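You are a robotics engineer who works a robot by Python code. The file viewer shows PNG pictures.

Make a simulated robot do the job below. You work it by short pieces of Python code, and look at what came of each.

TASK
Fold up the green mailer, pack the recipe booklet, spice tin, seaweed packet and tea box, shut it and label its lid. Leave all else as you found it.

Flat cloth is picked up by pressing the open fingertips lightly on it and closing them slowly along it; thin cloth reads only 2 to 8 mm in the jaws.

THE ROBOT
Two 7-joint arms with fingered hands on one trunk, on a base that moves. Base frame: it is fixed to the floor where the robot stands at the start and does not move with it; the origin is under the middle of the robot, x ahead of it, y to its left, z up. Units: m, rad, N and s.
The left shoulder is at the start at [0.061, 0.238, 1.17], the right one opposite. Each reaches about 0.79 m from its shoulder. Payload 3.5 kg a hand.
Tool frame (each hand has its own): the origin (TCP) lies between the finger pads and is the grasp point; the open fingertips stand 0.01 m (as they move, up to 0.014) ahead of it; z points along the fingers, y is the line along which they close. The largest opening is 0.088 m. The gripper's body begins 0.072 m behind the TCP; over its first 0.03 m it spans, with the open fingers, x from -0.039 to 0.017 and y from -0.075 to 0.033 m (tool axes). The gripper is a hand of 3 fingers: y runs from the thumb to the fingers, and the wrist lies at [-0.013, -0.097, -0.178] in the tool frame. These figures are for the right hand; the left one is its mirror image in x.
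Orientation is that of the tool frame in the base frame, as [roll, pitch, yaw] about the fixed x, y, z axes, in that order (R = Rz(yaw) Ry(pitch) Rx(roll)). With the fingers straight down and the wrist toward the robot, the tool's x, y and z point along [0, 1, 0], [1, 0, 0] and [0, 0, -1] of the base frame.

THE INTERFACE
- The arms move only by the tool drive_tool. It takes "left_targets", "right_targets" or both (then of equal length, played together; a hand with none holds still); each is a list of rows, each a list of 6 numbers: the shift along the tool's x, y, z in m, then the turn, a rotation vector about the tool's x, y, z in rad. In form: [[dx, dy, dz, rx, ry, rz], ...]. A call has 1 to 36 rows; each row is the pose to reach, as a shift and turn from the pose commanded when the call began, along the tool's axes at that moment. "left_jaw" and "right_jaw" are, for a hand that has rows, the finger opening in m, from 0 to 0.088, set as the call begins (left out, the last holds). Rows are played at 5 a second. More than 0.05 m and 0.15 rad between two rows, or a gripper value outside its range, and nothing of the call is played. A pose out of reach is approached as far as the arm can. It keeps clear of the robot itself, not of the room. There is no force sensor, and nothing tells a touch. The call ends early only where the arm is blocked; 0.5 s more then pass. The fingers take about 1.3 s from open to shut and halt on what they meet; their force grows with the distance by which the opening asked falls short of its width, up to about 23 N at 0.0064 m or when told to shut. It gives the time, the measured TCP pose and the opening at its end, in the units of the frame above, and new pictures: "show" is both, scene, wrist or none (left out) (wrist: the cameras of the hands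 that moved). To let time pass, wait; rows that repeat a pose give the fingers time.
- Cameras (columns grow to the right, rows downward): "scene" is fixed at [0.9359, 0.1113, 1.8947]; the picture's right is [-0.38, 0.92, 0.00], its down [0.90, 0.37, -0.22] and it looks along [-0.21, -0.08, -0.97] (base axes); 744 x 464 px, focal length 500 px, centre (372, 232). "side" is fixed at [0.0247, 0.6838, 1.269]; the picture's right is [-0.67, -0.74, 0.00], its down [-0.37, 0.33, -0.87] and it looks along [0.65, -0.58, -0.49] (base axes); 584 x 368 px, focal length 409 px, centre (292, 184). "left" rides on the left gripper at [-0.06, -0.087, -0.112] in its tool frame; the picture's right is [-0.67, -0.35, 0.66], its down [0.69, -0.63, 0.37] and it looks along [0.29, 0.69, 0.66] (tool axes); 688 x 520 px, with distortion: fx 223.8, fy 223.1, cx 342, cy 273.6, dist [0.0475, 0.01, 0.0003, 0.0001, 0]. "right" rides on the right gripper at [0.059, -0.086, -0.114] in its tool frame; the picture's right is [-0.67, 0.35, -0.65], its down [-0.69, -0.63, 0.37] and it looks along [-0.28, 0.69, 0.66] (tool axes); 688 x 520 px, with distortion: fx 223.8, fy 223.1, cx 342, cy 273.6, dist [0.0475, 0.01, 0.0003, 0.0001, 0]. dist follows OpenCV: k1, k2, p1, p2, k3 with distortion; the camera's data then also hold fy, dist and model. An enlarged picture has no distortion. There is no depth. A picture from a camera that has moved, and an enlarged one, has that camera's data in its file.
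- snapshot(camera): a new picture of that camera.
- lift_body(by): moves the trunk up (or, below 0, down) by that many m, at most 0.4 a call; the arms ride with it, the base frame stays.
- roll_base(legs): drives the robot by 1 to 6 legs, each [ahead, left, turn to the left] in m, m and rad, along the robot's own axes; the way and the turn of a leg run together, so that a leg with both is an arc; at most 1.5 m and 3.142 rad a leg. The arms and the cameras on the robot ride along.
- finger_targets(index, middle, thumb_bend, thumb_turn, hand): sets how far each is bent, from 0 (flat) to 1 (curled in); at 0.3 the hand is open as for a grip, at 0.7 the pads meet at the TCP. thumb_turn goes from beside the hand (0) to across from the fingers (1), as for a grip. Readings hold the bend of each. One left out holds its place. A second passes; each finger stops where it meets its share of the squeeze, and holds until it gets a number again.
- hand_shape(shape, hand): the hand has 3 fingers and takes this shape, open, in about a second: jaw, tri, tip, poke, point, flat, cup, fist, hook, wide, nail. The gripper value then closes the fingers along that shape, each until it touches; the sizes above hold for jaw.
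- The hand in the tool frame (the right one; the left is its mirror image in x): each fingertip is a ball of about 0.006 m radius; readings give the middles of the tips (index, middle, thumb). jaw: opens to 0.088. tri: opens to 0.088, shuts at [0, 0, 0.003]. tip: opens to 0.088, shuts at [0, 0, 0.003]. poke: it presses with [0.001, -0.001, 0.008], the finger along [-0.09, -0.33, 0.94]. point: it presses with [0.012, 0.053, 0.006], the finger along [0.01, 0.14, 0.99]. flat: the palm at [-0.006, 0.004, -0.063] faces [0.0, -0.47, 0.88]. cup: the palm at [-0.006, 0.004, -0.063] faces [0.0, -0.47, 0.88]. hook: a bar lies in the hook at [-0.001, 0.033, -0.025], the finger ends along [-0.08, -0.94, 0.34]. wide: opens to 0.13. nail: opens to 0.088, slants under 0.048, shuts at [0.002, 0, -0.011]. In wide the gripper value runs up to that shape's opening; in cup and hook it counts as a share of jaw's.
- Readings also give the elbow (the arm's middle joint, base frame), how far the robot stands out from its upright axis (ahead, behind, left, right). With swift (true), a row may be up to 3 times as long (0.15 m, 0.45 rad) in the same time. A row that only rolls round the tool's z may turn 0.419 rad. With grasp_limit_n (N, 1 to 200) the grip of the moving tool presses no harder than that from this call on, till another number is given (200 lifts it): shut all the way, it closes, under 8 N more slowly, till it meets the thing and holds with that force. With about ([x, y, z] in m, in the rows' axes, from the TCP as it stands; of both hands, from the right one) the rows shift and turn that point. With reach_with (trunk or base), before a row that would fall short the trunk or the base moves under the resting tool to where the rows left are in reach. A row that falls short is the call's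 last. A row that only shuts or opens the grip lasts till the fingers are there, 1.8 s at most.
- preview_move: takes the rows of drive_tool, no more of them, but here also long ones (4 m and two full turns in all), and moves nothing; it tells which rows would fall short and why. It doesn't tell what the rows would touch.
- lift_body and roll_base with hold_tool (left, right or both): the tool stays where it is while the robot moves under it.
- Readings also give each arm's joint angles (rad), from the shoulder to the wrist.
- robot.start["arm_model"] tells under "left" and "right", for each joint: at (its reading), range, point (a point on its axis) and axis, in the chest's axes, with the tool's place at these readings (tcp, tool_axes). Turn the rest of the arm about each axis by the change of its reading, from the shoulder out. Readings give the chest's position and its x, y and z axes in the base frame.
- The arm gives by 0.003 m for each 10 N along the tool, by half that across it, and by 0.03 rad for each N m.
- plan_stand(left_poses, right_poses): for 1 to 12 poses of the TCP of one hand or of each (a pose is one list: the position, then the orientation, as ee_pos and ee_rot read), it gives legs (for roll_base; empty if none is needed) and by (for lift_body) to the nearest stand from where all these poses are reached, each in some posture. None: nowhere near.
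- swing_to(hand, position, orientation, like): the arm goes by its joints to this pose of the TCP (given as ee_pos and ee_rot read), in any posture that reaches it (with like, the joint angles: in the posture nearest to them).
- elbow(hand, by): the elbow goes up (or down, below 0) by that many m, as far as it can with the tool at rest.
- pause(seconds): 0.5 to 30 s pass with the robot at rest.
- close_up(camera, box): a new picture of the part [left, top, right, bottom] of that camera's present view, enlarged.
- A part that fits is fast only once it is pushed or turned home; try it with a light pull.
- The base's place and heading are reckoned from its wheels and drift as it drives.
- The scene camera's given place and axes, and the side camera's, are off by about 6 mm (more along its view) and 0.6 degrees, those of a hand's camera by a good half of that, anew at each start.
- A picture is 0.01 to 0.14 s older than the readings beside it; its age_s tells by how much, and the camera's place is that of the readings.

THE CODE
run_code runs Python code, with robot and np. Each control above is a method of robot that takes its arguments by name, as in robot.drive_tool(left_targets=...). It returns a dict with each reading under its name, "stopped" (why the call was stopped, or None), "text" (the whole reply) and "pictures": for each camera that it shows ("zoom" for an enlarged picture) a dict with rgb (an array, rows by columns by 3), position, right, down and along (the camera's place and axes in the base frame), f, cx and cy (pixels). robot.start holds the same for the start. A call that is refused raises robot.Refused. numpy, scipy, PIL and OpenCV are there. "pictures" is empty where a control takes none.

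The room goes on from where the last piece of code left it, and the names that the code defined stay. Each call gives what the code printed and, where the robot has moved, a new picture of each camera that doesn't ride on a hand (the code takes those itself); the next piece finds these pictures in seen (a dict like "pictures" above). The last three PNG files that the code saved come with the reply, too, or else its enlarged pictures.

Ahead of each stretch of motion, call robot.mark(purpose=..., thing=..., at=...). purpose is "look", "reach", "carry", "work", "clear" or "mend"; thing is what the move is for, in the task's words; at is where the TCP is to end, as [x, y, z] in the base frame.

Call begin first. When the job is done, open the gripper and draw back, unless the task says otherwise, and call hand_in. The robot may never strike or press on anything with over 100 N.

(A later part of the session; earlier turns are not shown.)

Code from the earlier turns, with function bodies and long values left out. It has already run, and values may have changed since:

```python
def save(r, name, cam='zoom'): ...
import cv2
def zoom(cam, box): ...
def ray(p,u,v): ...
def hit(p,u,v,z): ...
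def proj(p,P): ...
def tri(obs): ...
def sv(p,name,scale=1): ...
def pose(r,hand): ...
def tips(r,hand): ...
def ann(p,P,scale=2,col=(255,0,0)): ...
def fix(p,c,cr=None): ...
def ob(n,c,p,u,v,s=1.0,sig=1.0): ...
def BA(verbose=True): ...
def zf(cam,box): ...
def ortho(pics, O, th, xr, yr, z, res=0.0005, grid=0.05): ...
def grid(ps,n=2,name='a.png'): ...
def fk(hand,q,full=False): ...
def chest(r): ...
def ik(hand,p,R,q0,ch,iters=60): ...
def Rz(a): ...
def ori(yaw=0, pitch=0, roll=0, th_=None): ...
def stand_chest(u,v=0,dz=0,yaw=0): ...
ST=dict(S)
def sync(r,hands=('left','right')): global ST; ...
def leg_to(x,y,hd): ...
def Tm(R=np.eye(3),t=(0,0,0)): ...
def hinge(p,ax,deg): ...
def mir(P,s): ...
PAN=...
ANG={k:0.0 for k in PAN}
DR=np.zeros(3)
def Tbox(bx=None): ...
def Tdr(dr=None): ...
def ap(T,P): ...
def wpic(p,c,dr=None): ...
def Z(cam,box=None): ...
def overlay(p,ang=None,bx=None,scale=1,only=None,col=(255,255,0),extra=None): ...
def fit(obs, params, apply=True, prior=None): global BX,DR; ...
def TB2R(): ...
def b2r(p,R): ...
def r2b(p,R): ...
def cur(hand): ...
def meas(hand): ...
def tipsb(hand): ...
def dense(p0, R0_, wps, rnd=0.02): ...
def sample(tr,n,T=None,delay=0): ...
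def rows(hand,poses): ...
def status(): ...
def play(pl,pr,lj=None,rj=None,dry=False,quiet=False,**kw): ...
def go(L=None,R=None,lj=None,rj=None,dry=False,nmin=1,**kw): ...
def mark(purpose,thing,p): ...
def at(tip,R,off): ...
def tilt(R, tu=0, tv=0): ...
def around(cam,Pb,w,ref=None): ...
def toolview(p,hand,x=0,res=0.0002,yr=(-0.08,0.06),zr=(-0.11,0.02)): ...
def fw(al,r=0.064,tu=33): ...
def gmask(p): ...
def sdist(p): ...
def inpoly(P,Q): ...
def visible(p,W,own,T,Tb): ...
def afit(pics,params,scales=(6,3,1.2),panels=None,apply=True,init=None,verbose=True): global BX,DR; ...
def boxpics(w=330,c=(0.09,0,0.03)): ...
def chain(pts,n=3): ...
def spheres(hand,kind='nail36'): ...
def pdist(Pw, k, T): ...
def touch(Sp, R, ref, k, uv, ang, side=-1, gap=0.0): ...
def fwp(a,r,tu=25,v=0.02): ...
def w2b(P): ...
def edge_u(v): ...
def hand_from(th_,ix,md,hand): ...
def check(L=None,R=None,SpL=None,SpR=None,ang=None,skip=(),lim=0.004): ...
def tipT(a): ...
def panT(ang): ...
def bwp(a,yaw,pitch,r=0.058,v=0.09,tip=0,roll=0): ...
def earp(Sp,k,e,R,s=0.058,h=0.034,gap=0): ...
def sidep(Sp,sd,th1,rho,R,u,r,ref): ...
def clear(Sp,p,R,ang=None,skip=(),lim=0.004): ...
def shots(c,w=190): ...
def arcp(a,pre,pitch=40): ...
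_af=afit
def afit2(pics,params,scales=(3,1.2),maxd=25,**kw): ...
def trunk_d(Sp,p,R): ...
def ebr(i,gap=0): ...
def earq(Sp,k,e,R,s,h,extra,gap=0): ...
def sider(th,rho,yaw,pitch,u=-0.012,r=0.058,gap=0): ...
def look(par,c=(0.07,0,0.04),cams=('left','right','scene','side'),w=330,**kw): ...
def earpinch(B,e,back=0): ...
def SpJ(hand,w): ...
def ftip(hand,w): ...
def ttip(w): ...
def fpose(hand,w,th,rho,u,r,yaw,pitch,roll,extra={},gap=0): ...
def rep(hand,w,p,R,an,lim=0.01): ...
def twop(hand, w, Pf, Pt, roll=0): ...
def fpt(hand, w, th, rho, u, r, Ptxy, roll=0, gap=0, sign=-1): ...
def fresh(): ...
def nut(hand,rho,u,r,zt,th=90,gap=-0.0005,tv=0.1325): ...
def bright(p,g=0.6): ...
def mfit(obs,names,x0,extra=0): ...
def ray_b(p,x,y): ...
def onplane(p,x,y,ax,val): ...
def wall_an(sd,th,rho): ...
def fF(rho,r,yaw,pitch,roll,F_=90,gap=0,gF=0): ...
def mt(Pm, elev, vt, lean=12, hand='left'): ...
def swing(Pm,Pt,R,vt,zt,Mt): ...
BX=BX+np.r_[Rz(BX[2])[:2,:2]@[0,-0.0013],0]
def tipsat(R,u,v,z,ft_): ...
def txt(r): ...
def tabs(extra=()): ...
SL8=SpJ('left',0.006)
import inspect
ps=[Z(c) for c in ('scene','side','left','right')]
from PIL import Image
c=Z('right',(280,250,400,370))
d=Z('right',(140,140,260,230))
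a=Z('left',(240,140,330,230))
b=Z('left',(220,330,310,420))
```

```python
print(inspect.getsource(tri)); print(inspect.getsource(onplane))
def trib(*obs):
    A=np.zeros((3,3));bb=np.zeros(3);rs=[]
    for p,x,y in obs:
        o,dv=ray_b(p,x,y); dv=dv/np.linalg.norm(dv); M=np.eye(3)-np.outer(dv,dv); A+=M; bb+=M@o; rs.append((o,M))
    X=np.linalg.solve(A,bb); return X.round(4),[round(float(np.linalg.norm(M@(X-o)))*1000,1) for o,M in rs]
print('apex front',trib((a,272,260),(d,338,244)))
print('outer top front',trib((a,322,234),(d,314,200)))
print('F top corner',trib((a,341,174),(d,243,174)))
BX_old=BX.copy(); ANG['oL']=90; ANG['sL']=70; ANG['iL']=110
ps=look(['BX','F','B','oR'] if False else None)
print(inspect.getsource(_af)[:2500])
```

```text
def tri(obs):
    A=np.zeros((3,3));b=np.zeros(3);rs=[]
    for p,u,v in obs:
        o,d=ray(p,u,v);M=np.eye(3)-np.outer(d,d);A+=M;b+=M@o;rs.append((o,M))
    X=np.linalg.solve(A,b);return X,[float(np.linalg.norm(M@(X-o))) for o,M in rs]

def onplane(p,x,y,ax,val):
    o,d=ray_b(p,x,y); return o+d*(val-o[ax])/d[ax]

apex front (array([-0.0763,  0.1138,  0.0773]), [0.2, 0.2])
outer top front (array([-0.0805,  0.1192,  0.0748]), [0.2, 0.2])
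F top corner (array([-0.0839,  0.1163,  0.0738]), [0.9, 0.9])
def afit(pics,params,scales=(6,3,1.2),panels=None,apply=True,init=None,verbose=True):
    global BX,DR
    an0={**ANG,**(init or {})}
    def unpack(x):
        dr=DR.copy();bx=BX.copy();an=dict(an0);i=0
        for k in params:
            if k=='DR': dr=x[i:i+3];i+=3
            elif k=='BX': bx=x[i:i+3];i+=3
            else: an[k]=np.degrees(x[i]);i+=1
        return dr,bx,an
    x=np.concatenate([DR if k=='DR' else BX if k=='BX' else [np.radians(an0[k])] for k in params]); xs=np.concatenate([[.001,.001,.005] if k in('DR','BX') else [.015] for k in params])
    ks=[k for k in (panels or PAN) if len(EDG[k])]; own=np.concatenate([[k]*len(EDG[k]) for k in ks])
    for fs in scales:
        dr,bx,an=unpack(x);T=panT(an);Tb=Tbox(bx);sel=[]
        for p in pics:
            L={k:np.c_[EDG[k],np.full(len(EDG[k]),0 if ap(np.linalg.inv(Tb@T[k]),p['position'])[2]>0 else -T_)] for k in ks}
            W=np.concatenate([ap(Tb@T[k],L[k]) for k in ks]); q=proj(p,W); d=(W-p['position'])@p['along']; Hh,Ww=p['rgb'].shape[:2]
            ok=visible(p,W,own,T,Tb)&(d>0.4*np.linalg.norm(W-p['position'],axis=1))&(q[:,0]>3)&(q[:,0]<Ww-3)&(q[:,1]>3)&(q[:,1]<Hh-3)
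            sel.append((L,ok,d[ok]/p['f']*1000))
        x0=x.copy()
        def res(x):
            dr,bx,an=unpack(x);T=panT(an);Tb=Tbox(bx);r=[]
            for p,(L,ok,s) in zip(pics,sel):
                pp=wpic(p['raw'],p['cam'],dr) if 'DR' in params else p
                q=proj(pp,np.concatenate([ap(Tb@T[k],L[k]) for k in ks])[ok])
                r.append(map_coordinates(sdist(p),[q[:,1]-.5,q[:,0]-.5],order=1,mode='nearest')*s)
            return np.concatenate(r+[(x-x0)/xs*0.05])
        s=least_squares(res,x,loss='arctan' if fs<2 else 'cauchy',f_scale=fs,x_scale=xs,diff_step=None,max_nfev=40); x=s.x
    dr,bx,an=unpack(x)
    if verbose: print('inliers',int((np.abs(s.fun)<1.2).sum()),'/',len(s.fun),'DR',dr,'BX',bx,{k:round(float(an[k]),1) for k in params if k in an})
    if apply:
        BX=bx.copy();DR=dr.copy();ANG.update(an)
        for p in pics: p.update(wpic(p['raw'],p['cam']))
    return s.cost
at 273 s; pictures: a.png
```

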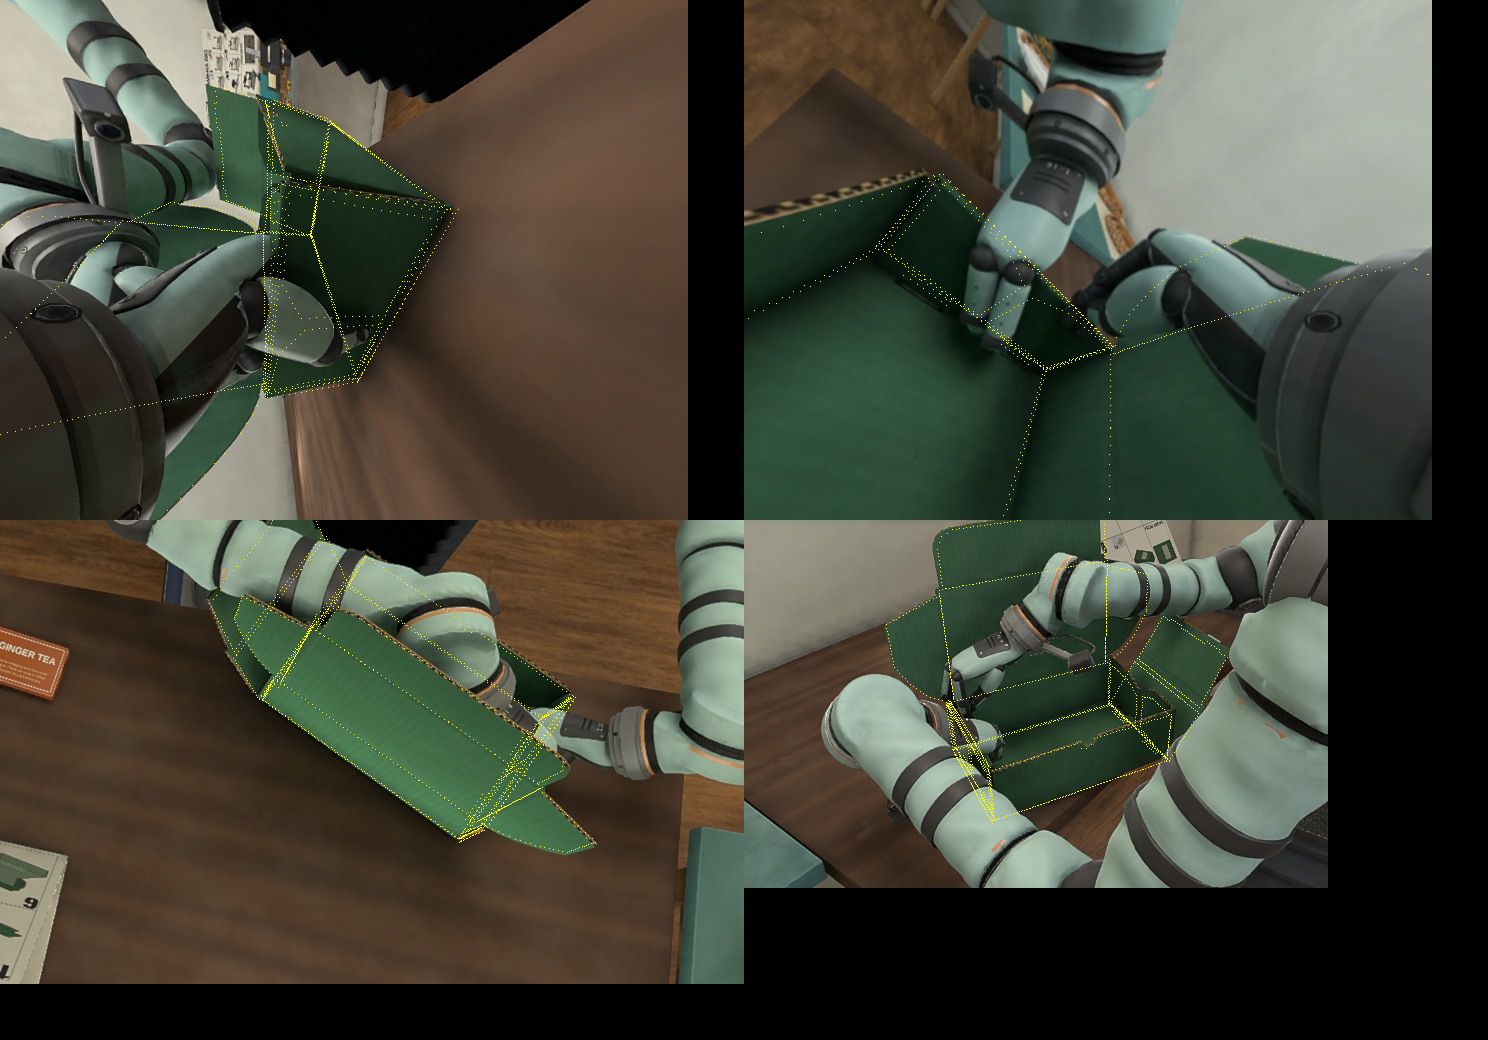

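```python
print('outer top back',trib((b,345,391),(c,470,424)))
print('apex back',trib((b,324,328),(c,463,446)))
for yaw,pitch in((80,3),(78,6),(75,0)):
    R_=ori(yaw,pitch); w=0.044
    ft=np.array([-0.002,0.006+0.495*w,0.0075]); p_=at((0.036,0.1135,0.0773+0.006),R_,ft)
    rep('right',w,p_,R_,None,lim=0.015)
    Wa=cur('left')[0]+SL8[:,:3]@cur('left')[1].T; Sp=SpJ('right',w); Wb=p_+Sp[:,:3]@R_.T
    print((np.linalg.norm(Wa[:,None]-Wb[None],axis=-1)-SL8[:,3][:,None]-Sp[:,3][None]).min())
print(SpJ('right',0.044).round(3))
```

```text
outer top back (array([0.0815, 0.1211, 0.0741]), [0.4, 0.4])
apex back (array([0.0776, 0.1138, 0.076 ]), [1.2, 1.2])
  tcp [0.0291 0.0861 0.0893] f [0.036 0.113 0.088] t [0.024 0.058 0.086] {'lid': (8.8, 35), 'tuck': (3.2, 37), 'eBL': (13.7, 29), 'oL': (10.2, 19), 'sL': (5.2, 19), 'iL': (6.0, 19)} (0.181, 38)
0.03666028947608225
  tcp [0.0281 0.0861 0.0879] f [0.036 0.113 0.088] t [0.022 0.059 0.083] {'lid': (13.0, 35), 'tuck': (9.9, 37), 'eBL': (13.8, 29), 'oL': (10.2, 19), 'sL': (5.2, 19), 'iL': (5.9, 19)} (0.175, 38)
0.036631615019115014
  tcp [0.0269 0.0872 0.0908] f [0.036 0.114 0.088] t [0.019 0.06  0.089] {'lid': (14.2, 35), 'tuck': (12.3, 37), 'eBL': (13.8, 29), 'oL': (9.8, 19), 'sL': (5.0, 19), 'iL': (5.9, 19)} (0.182, 38)
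0.03694034887803061
[[ 0.012 -0.026 -0.08   0.014]
 [ 0.01  -0.027 -0.068  0.013]
 [ 0.009 -0.028 -0.056  0.011]
 [ 0.007 -0.03  -0.044  0.01 ]
 [ 0.006 -0.03  -0.034  0.009]
 [ 0.005 -0.03  -0.024  0.008]
 [ 0.004 -0.03  -0.015  0.008]
 [ 0.002 -0.029 -0.009  0.007]
 [ 0.001 -0.029 -0.004  0.007]
 [-0.    -0.028  0.002  0.006]
 [ 0.008  0.026 -0.066  0.008]
 [ 0.008  0.028 -0.053  0.008]
 [ 0.007  0.03  -0.04   0.007]
 [ 0.007  0.032 -0.027  0.007]
 [ 0.007  0.031 -0.021  0.007]
 [ 0.006  0.03  -0.014  0.006]
 [ 0.006  0.03  -0.008  0.006]
 [ 0.006  0.029 -0.005  0.006]
 [ 0.005  0.028 -0.001  0.006]
 [ 0.005  0.028  0.002  0.006]
 [-0.009  0.026 -0.066  0.008]
 [-0.009  0.03  -0.052  0.008]
 [-0.009  0.034 -0.039  0.008]
 [-0.009  0.038 -0.025  0.008]
 [-0.009  0.037 -0.019  0.008]
 [-0.009  0.035 -0.013  0.007]
 [-0.009  0.034 -0.007  0.007]
 [-0.009  0.032 -0.004  0.007]
 [-0.009  0.03  -0.     0.006]
 [-0.009  0.028  0.003  0.006]
 [ 0.006  0.015 -0.072  0.012]
 [-0.012  0.015 -0.072  0.012]
 [ 0.004 -0.008 -0.085  0.013]
 [-0.016 -0.008 -0.085  0.013]
 [-0.006 -0.028 -0.098  0.02 ]
 [-0.013 -0.047 -0.115  0.034]
 [-0.013 -0.064 -0.134  0.036]
 [-0.013 -0.097 -0.178  0.048]
 [ 0.06  -0.092 -0.12   0.02 ]
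 [ 0.035 -0.075 -0.135  0.01 ]]
at 273 s; pictures: none, as the robot has not moved
```

```python
RP=ori(80,3); ftP=np.array([-0.002,0.028,0.0075])
p0,R0_=cur('right')
pa=at((0.036,0.1135,0.0773+0.006+0.007),RP,ftP)
mark('work','left inner wall of the mailer',pa)
r=go(R=[(p0+[0,0,0.016],R0_,0.016)],quiet=True)
r=go(R=[(pa,RP,0.007)],rj=0.044)
```

```text
12 rows; clock 276.6
left tcp [0.0022 0.1166 0.021 ] err mm [-0.8  0.7  3.5] rad [0.002 0.014 0.002] open 0.0096 bend [0.7, 0.68, 0.68, 1.0] 
    tips [[-0.0008, 0.1067, 0.0179], [0.0098, 0.1064, 0.0245], [0.0045, 0.1236, 0.0191]] 
    q [0.415, 0.278, -0.019, 1.604, 1.812, -1.972, -1.295] elb [-0.34   0.111  0.113]
right tcp [0.0271 0.0873 0.0975] err mm [-2.   1.4  1.2] rad [-0.003 -0.001 -0.002] open 0.0146 bend [0.75, 0.75, 0.8, 1.0] 
    tips [[0.0219, 0.0875, 0.1013], [0.0362, 0.0866, 0.1042], [0.0288, 0.0935, 0.1041]] 
    q [0.969, 0.225, -0.857, 1.62, 1.009, -1.466, 0.789] elb [ 0.053 -0.295  0.199]
at 277 s; pictures: scene, side
```

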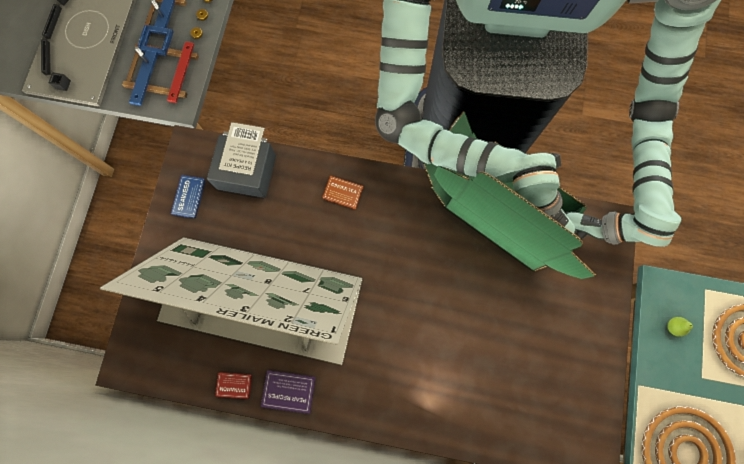

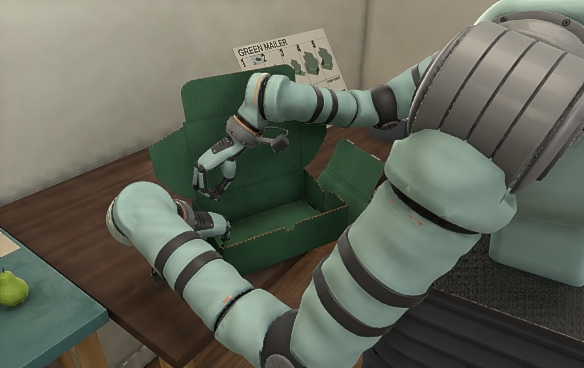

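```python
c=Z('right',(280,230,400,340)); s=around('side',np.array([0.03,0.09,0.12]),90)
grid([bright(c,0.55),bright(s,0.6)],2,'a.png')
print({k:ST[k] for k in ST if 'right' in k})
```

```text
{'right_ee_pos': [0.5745, 0.3696, 0.8804], 'right_ee_rot': [3.092, 0.001, 2.726], 'right_opening': 0.0146, 'right_shape': 'jaw', 'right_bend': [0.75, 0.75, 0.8, 1.0], 'right_fingertips': [[0.0052, -0.0006, -0.0038], [-0.0091, 0.0012, -0.0066], [-0.0006, 0.0067, -0.0062]], 'right_joint angles': [0.969, 0.225, -0.857, 1.62, 1.009, -1.466, 0.789], 'right_elbow': [0.5091, -0.008, 0.9815], "right joints allow a turn about the tool's z of": [1.047, -1.745]}
at 280 s; pictures: a.png
```

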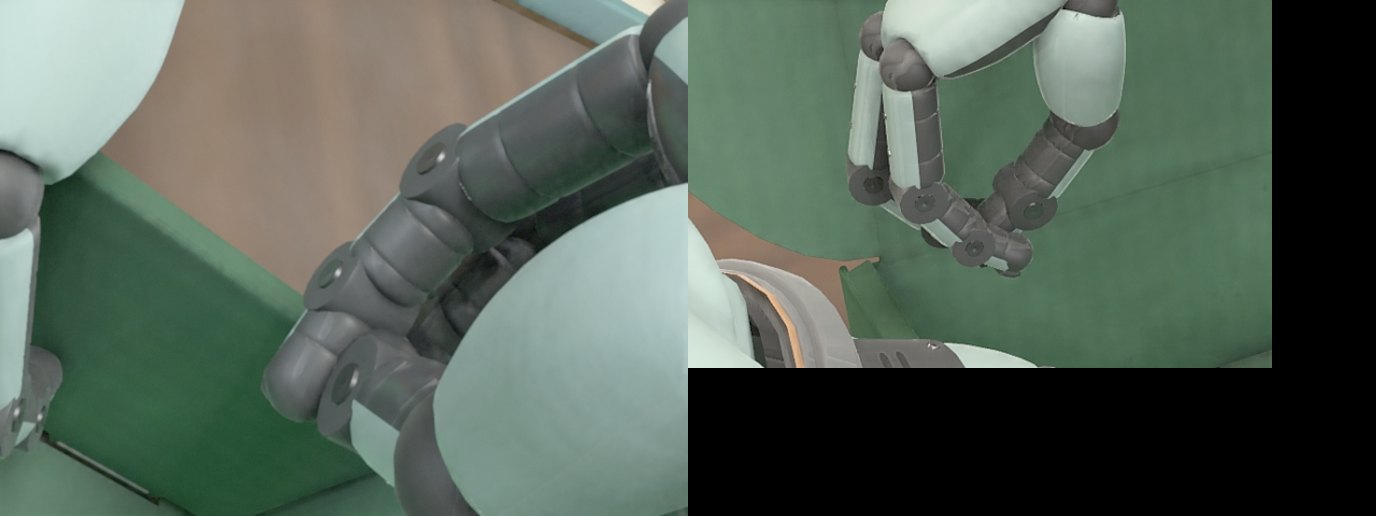

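```python
mark('mend','right hand, thumb caught between the fingers',cur('right')[0])
r=robot.finger_targets(index=0.5,middle=0.5,thumb_bend=0.5,hand='right'); sync(r,()); print(r['stopped']); status()
```

```text
None
left tcp [0.0023 0.1168 0.0209] err mm [-0.7  0.9  3.4] rad [0.002 0.015 0.003] open 0.0098 bend [0.7, 0.68, 0.68, 1.0] 
    tips [[0.0003, 0.107, 0.0174], [0.0096, 0.1073, 0.0257], [0.0052, 0.1239, 0.0202]] 
    q [0.415, 0.278, -0.019, 1.604, 1.81, -1.97, -1.293] elb [-0.34   0.111  0.113]
right tcp [0.027  0.0875 0.0972] err mm [-2.1  1.6  0.9] rad [-0.003 -0.001  0.   ] open 0.0 bend [0.75, 0.75, 0.79, 1.0] 
    tips [[0.0222, 0.0862, 0.1011], [0.0361, 0.0868, 0.1039], [0.0292, 0.0934, 0.1025]] 
    q [0.969, 0.223, -0.857, 1.62, 1.009, -1.468, 0.789] elb [ 0.053 -0.295  0.199]
at 281 s; pictures: scene, side
```

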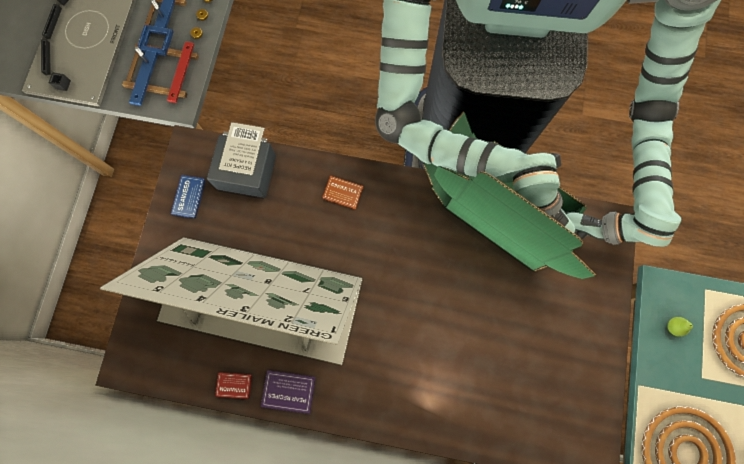

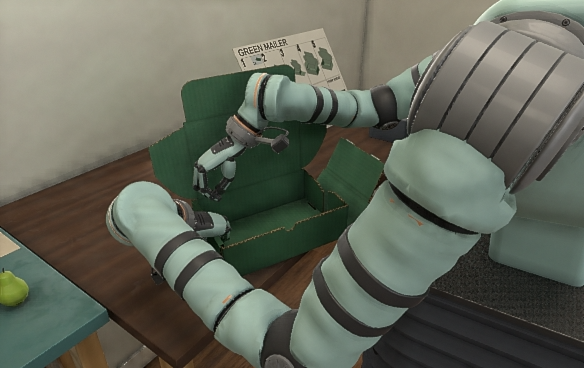

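```python
r=robot.finger_targets(thumb_bend=0.95,hand='right'); sync(r,()); print(r['stopped'],ST['right_bend'],ST['right_fingertips'])
```

```text
None [0.74, 0.74, 0.84, 1.0] [[0.0048, 0.001, -0.003], [-0.0085, 0.0058, -0.0082], [0.0004, 0.0126, -0.0078]]
at 282 s; pictures: scene, side
```

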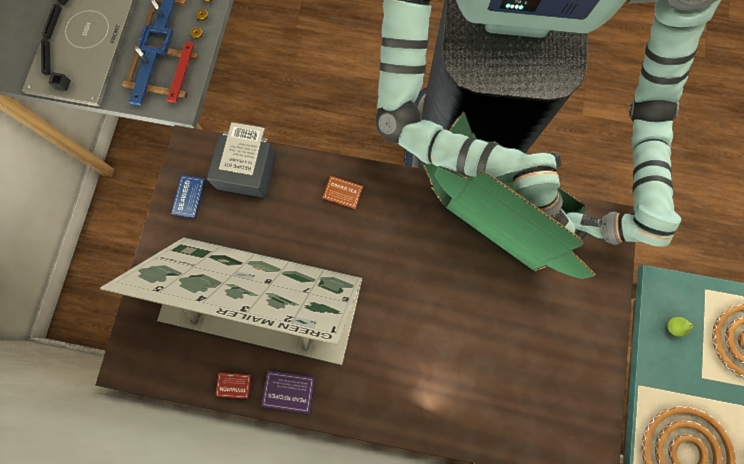

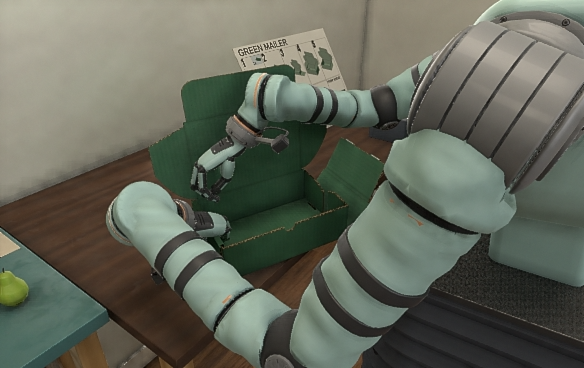

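```python
c=Z('right',(280,240,380,320)); s=around('side',np.array([0.03,0.09,0.11]),70)
pl=Z('left'); print(proj(pl,ap(Tbox(),np.array([[0.03,0.09,0.105]]))))
l=around('left',np.array([0.03,0.09,0.11]),150)
grid([bright(c,0.55),cv2.resize(bright(s,0.6),(826,520)),bright(l,0.55)],2,'a.png')
print(r['text'])
```

```text
[[218.6222 323.6049]]
clock: 282.2
left_ee_pos: [0.5573, 0.4041, 0.8038]
left_ee_rot: [3.041, -0.544, -0.169]
left_opening: 0.0098
left_shape: jaw
left_bend: [0.7, 0.68, 0.68, 1.0]
left_fingertips: [[-0.0041, 0.0094, 0.0026], [0.0082, 0.01, 0.0004], [0.0026, -0.0071, 0.0017]]
left_joint angles: [0.415, 0.278, -0.019, 1.604, 1.81, -1.97, -1.293]
left_elbow: [0.2239, 0.4798, 0.8957]
right_ee_pos: [0.5744, 0.3698, 0.8801]
right_ee_rot: [3.092, 0.001, 2.728]
right_opening: 0.0
right_shape: fingers
right_bend: [0.74, 0.74, 0.84, 1.0]
right_fingertips: [[0.0048, 0.001, -0.003], [-0.0085, 0.0058, -0.0082], [0.0004, 0.0126, -0.0078]]
right_joint angles: [0.969, 0.223, -0.857, 1.62, 1.009, -1.468, 0.789]
right_elbow: [0.5091, -0.008, 0.9815]
trunk travel left (down, up): [-0.245, 0.21]
robot x, y, heading: [0.151, 0.1331, 0.298]
stands out: [0.517, 0.263, 0.371, 0.313]
chest position: [0.1576, 0.1349, 1.1686]
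chest axes: [[0.9493, 0.2913, -0.1186], [-0.2934, 0.956, -0.0003], [0.1133, 0.0351, 0.9929]]
at 282 s; pictures: a.png
```

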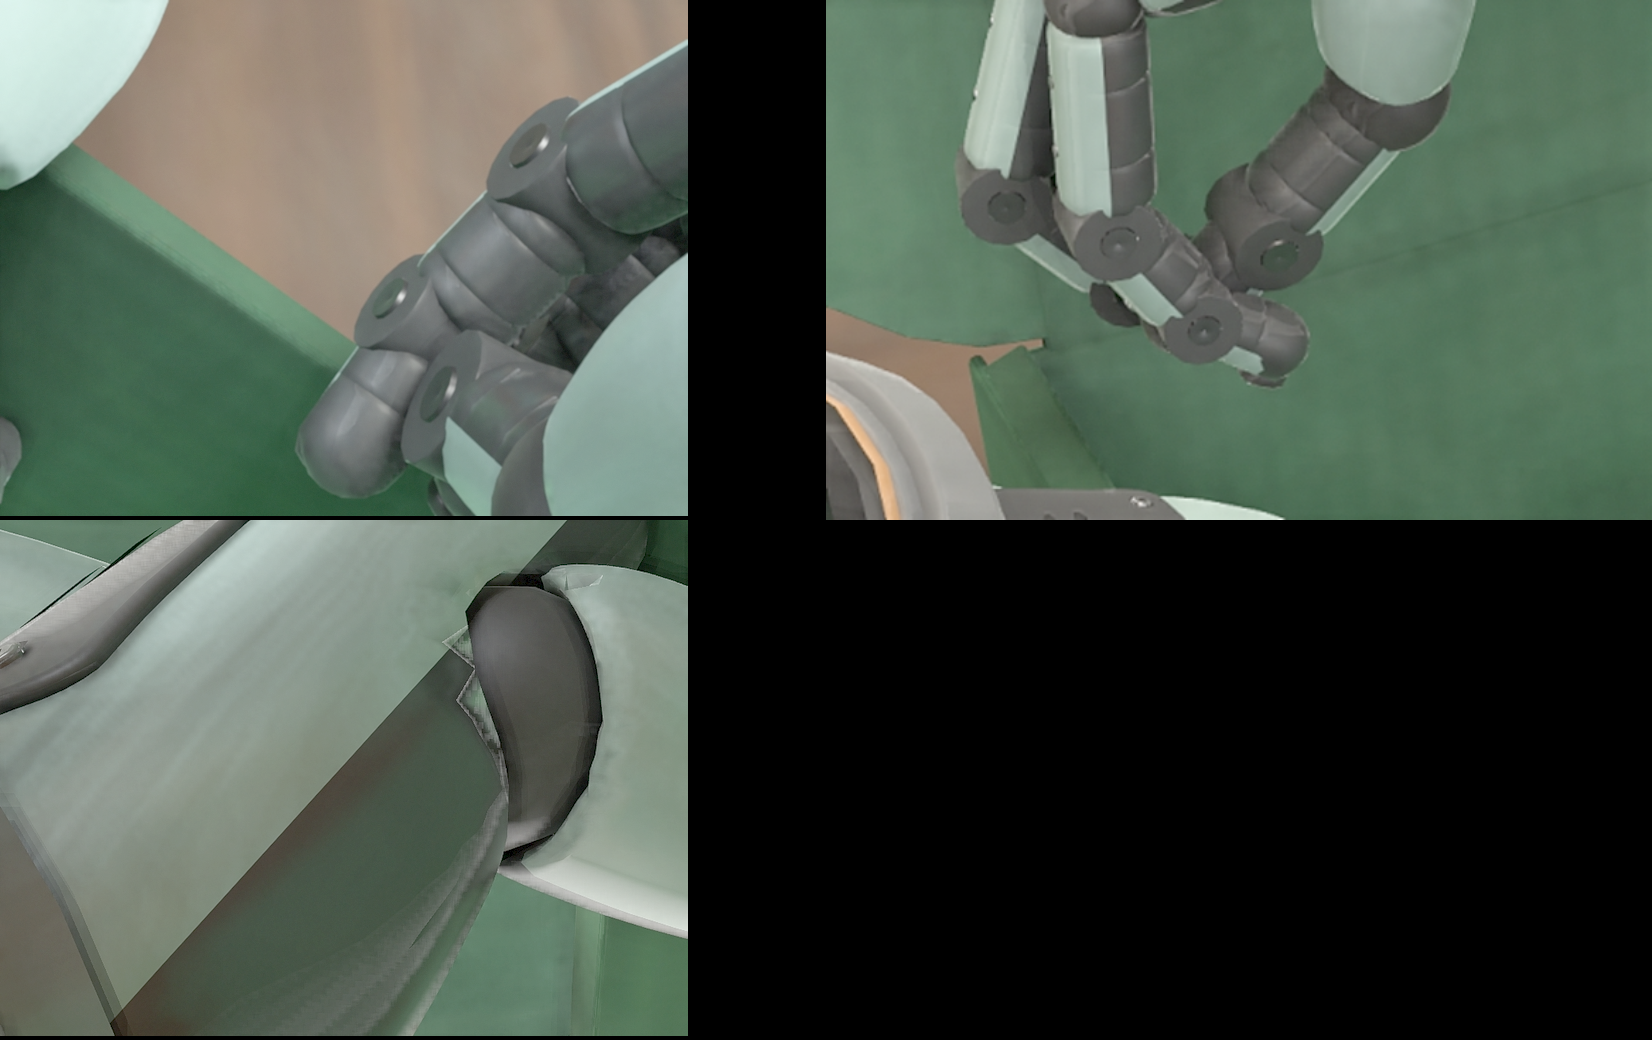

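```python
r=robot.finger_targets(index=0.45,hand='right'); sync(r,()); print(r['stopped'],ST['right_bend'],ST['right_fingertips'])
if ST['right_bend'][0]<0.65:
    r=robot.finger_targets(thumb_turn=0.8,hand='right'); sync(r,()); print(r['stopped'],ST['right_bend'],ST['right_fingertips'])
```

```text
None [0.46, 0.55, 0.89, 0.87] [[0.0054, 0.0322, 0.0036], [-0.0096, 0.0237, 0.0011], [0.0094, 0.0251, -0.017]]
None [0.45, 0.5, 1.0, 0.48] [[0.0054, 0.0322, 0.0036], [-0.0094, 0.0269, 0.0035], [0.0229, 0.0223, -0.0191]]
at 285 s; pictures: scene, side
```

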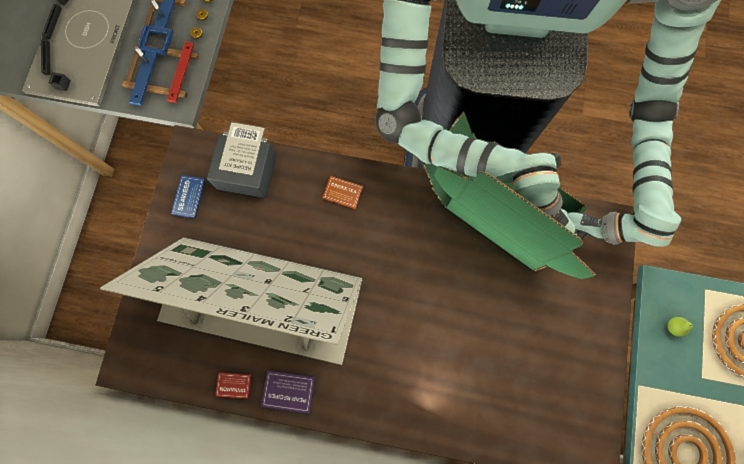

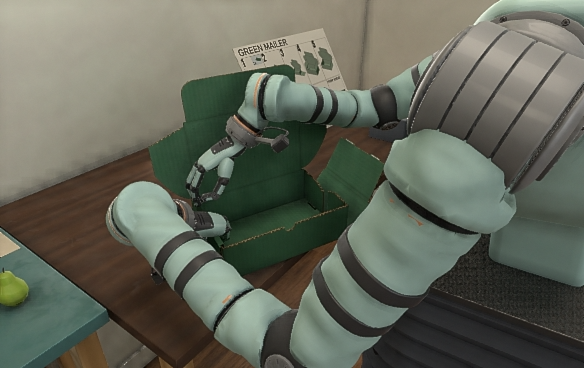

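```python
r=robot.finger_targets(thumb_bend=0.45,hand='right'); sync(r,()); print(r['stopped'],ST['right_bend'],ST['right_fingertips'])
if ST['right_bend'][2]<0.6:
    p0,R0_=cur('right')
    mark('work','left inner wall of the mailer',p0+[0,0,-0.006])
    r=go(R=[(p0+[0.0,-0.0005,-0.007],R0_,0.0025)],rj=0.044); print(ST['right_fingertips'],ST['right_shape'])
```

```text
None [0.45, 0.5, 0.56, 0.58] [[0.0054, 0.0322, 0.0036], [-0.0094, 0.0269, 0.0035], [0.0479, -0.0151, -0.0081]]
3 rows; clock 287.2
left tcp [0.0022 0.1174 0.0218] err mm [-0.8  1.5  4.3] rad [0.006 0.014 0.006] open 0.0098 bend [0.7, 0.68, 0.68, 1.0] 
    tips [[0.0003, 0.1076, 0.0183], [0.0096, 0.1079, 0.0266], [0.0052, 0.1245, 0.0212]] 
    q [0.415, 0.276, -0.019, 1.607, 1.805, -1.969, -1.292] elb [-0.339  0.111  0.114]
right tcp [0.0282 0.0856 0.0898] err mm [-0.9  0.2  0.5] rad [-0.003 -0.001  0.   ] open 0.043 bend [0.51, 0.51, 0.5, 1.0] 
    tips [[0.0288, 0.113, 0.0884], [0.0421, 0.1114, 0.0882], [0.0235, 0.0586, 0.0858]] 
    q [0.956, 0.225, -0.864, 1.613, 0.995, -1.45, 0.778] elb [ 0.048 -0.298  0.2  ]
[[0.0041, 0.027, 0.0028], [-0.0092, 0.0277, 0.003], [-0.0001, -0.0276, 0.0027]] jaw
at 287 s; pictures: scene, side
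```

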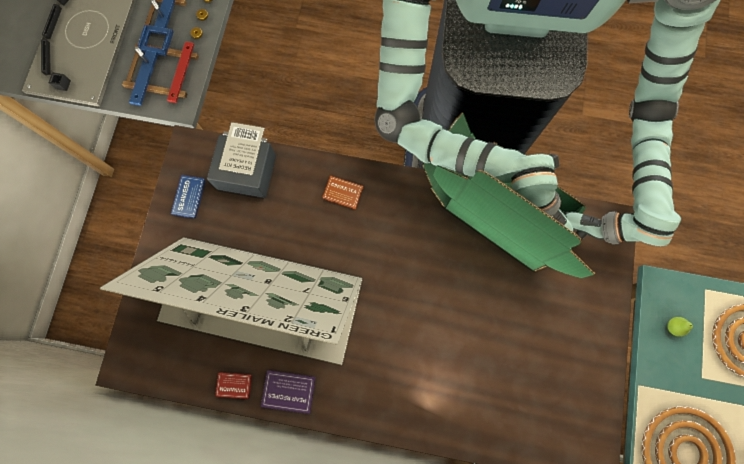

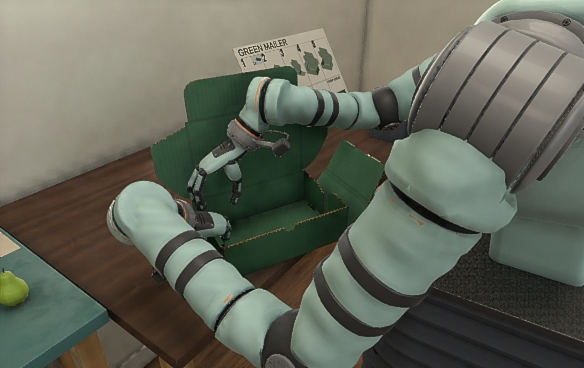

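```python
a2=Z('left',(240,140,330,230)); b2=Z('left',(220,330,310,420)); pr=Z('right'); pl=Z('left')
grid([bright(a2,.55),bright(b2,.55),overlay(pr),overlay(pl)],2,'a.png')
s1=Z('side',(120,40,400,290)); s2=Z('scene',(400,100,640,290))
grid([overlay(s1),overlay(s2)],2,'b.png')
```

```text
at 287 s; pictures: a.png, b.png
```

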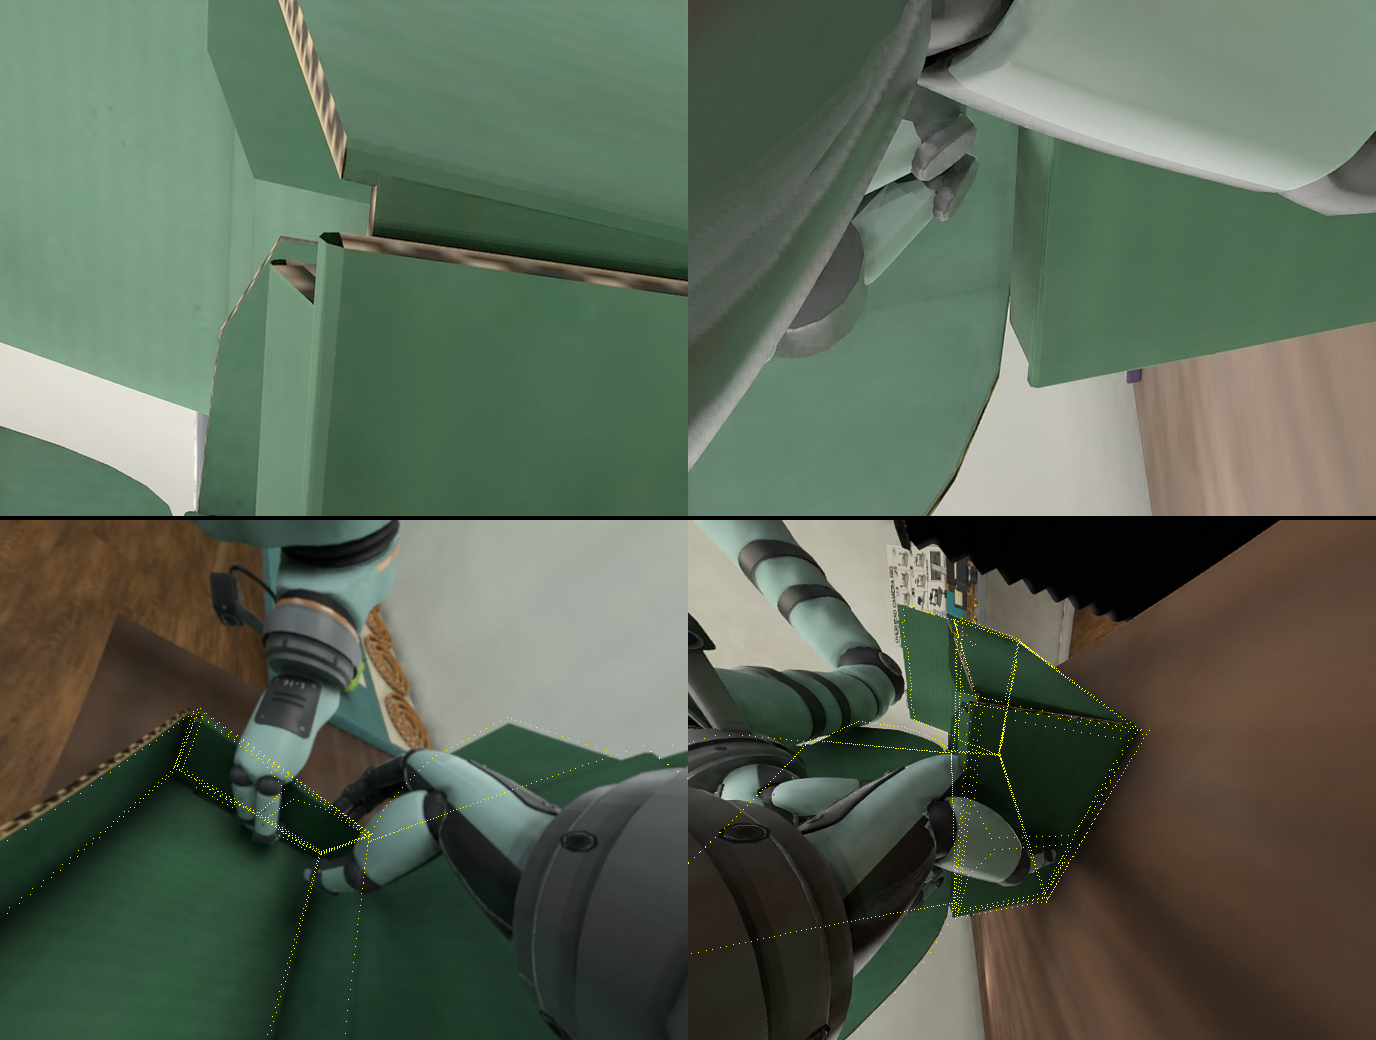

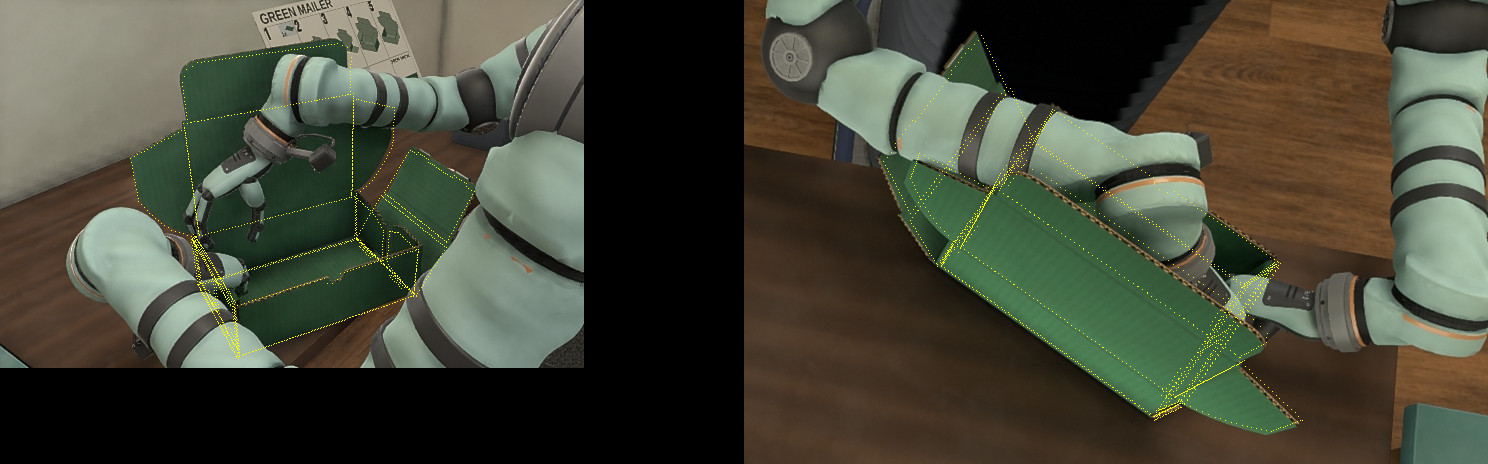

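```python
RP=ori(77,3); ftP=np.array([-0.0025,0.0274,0.003])
def pressR(dz,v=0.1142,u=0.035,step=0.003,**kw):
    p=at((u,v,0.0773+0.006-dz),RP,ftP); return go(R=[(p,RP,step)],**kw)
mark('work','left inner wall of the mailer',at((0.035,0.114,0.076),RP,ftP))
r=pressR(0.007)
def ridge():
    a=Z('left',(240,140,330,230)); b=Z('left',(220,330,310,420)); c=Z('right',(170,240,290,330)); d=Z('right',(260,270,380,360))
    grid([bright(x,.55) for x in(a,b,c,d)],2,'a.png'); return a,b,c,d
vs=ridge()
```

```text
6 rows; clock 288.8
left tcp [0.0022 0.1176 0.0218] err mm [-0.8  1.7  4.3] rad [0.014 0.016 0.012] open 0.0097 bend [0.7, 0.68, 0.68, 1.0] 
    tips [[0.0003, 0.1078, 0.0182], [0.0096, 0.1081, 0.0265], [0.0051, 0.1247, 0.0212]] 
    q [0.415, 0.274, -0.019, 1.609, 1.796, -1.967, -1.292] elb [-0.339  0.111  0.114]
right tcp [0.0255 0.0874 0.0837] err mm [-0.9 -0.6  5.9] rad [ 0.009 -0.002  0.005] open 0.0436 bend [0.5, 0.53, 0.5, 1.0] 
    tips [[0.0258, 0.1154, 0.0818], [0.0399, 0.1109, 0.0833], [0.0192, 0.0592, 0.0803]] 
    q [0.937, 0.206, -0.873, 1.606, 0.929, -1.438, 0.827] elb [ 0.043 -0.298  0.191]
at 289 s; pictures: scene, side, a.png
```

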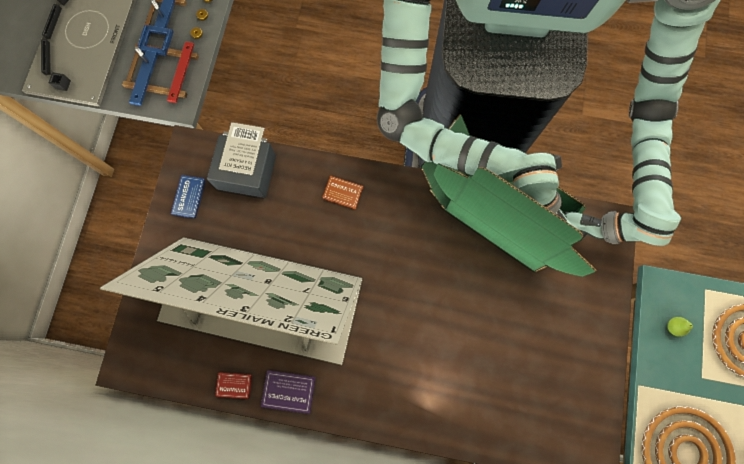

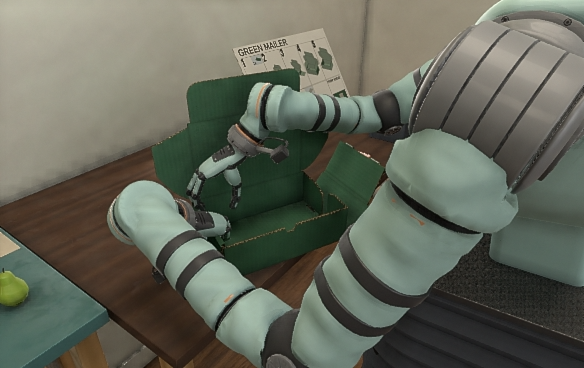

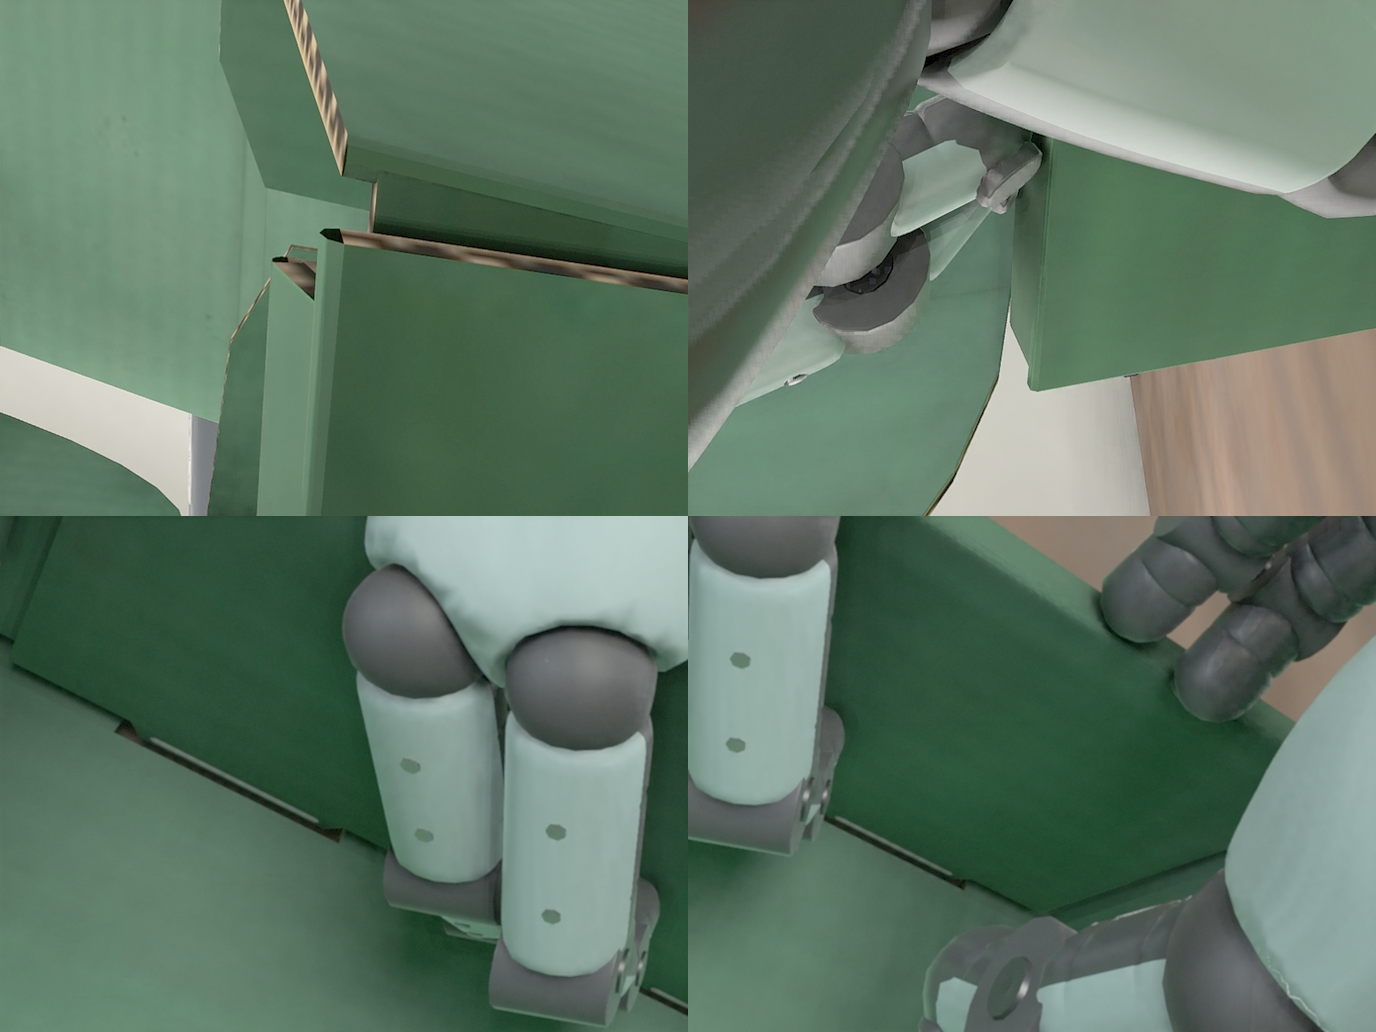

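```python
pl0,Rl0=cur('left')
r=go(L=[(pl0,Rl0,0.01)],lj=0.0,nmin=3,grasp_limit_n=8)
vs=ridge()
```

```text
3 rows; clock 289.9
left tcp [0.0021 0.1182 0.0218] err mm [-0.8  2.3  4.3] rad [0.004 0.012 0.002] open 0.0117 bend [0.69, 0.67, 0.68, 1.0] 
    tips [[-0.0015, 0.1078, 0.0188], [0.0108, 0.1081, 0.0253], [0.0048, 0.1263, 0.0194]] 
    q [0.417, 0.276, -0.017, 1.6, 1.81, -1.97, -1.299] elb [-0.343  0.113  0.114]
right tcp [0.0248 0.0886 0.085 ] err mm [-1.6  0.7  7.2] rad [ 0.012 -0.006  0.004] open 0.044 bend [0.5, 0.51, 0.5, 1.0] 
    tips [[0.0259, 0.1166, 0.0832], [0.0402, 0.1135, 0.0841], [0.0185, 0.0605, 0.0815]] 
    q [0.937, 0.204, -0.873, 1.609, 0.925, -1.442, 0.831] elb [ 0.043 -0.298  0.191]
at 290 s; pictures: scene, side, a.png
```

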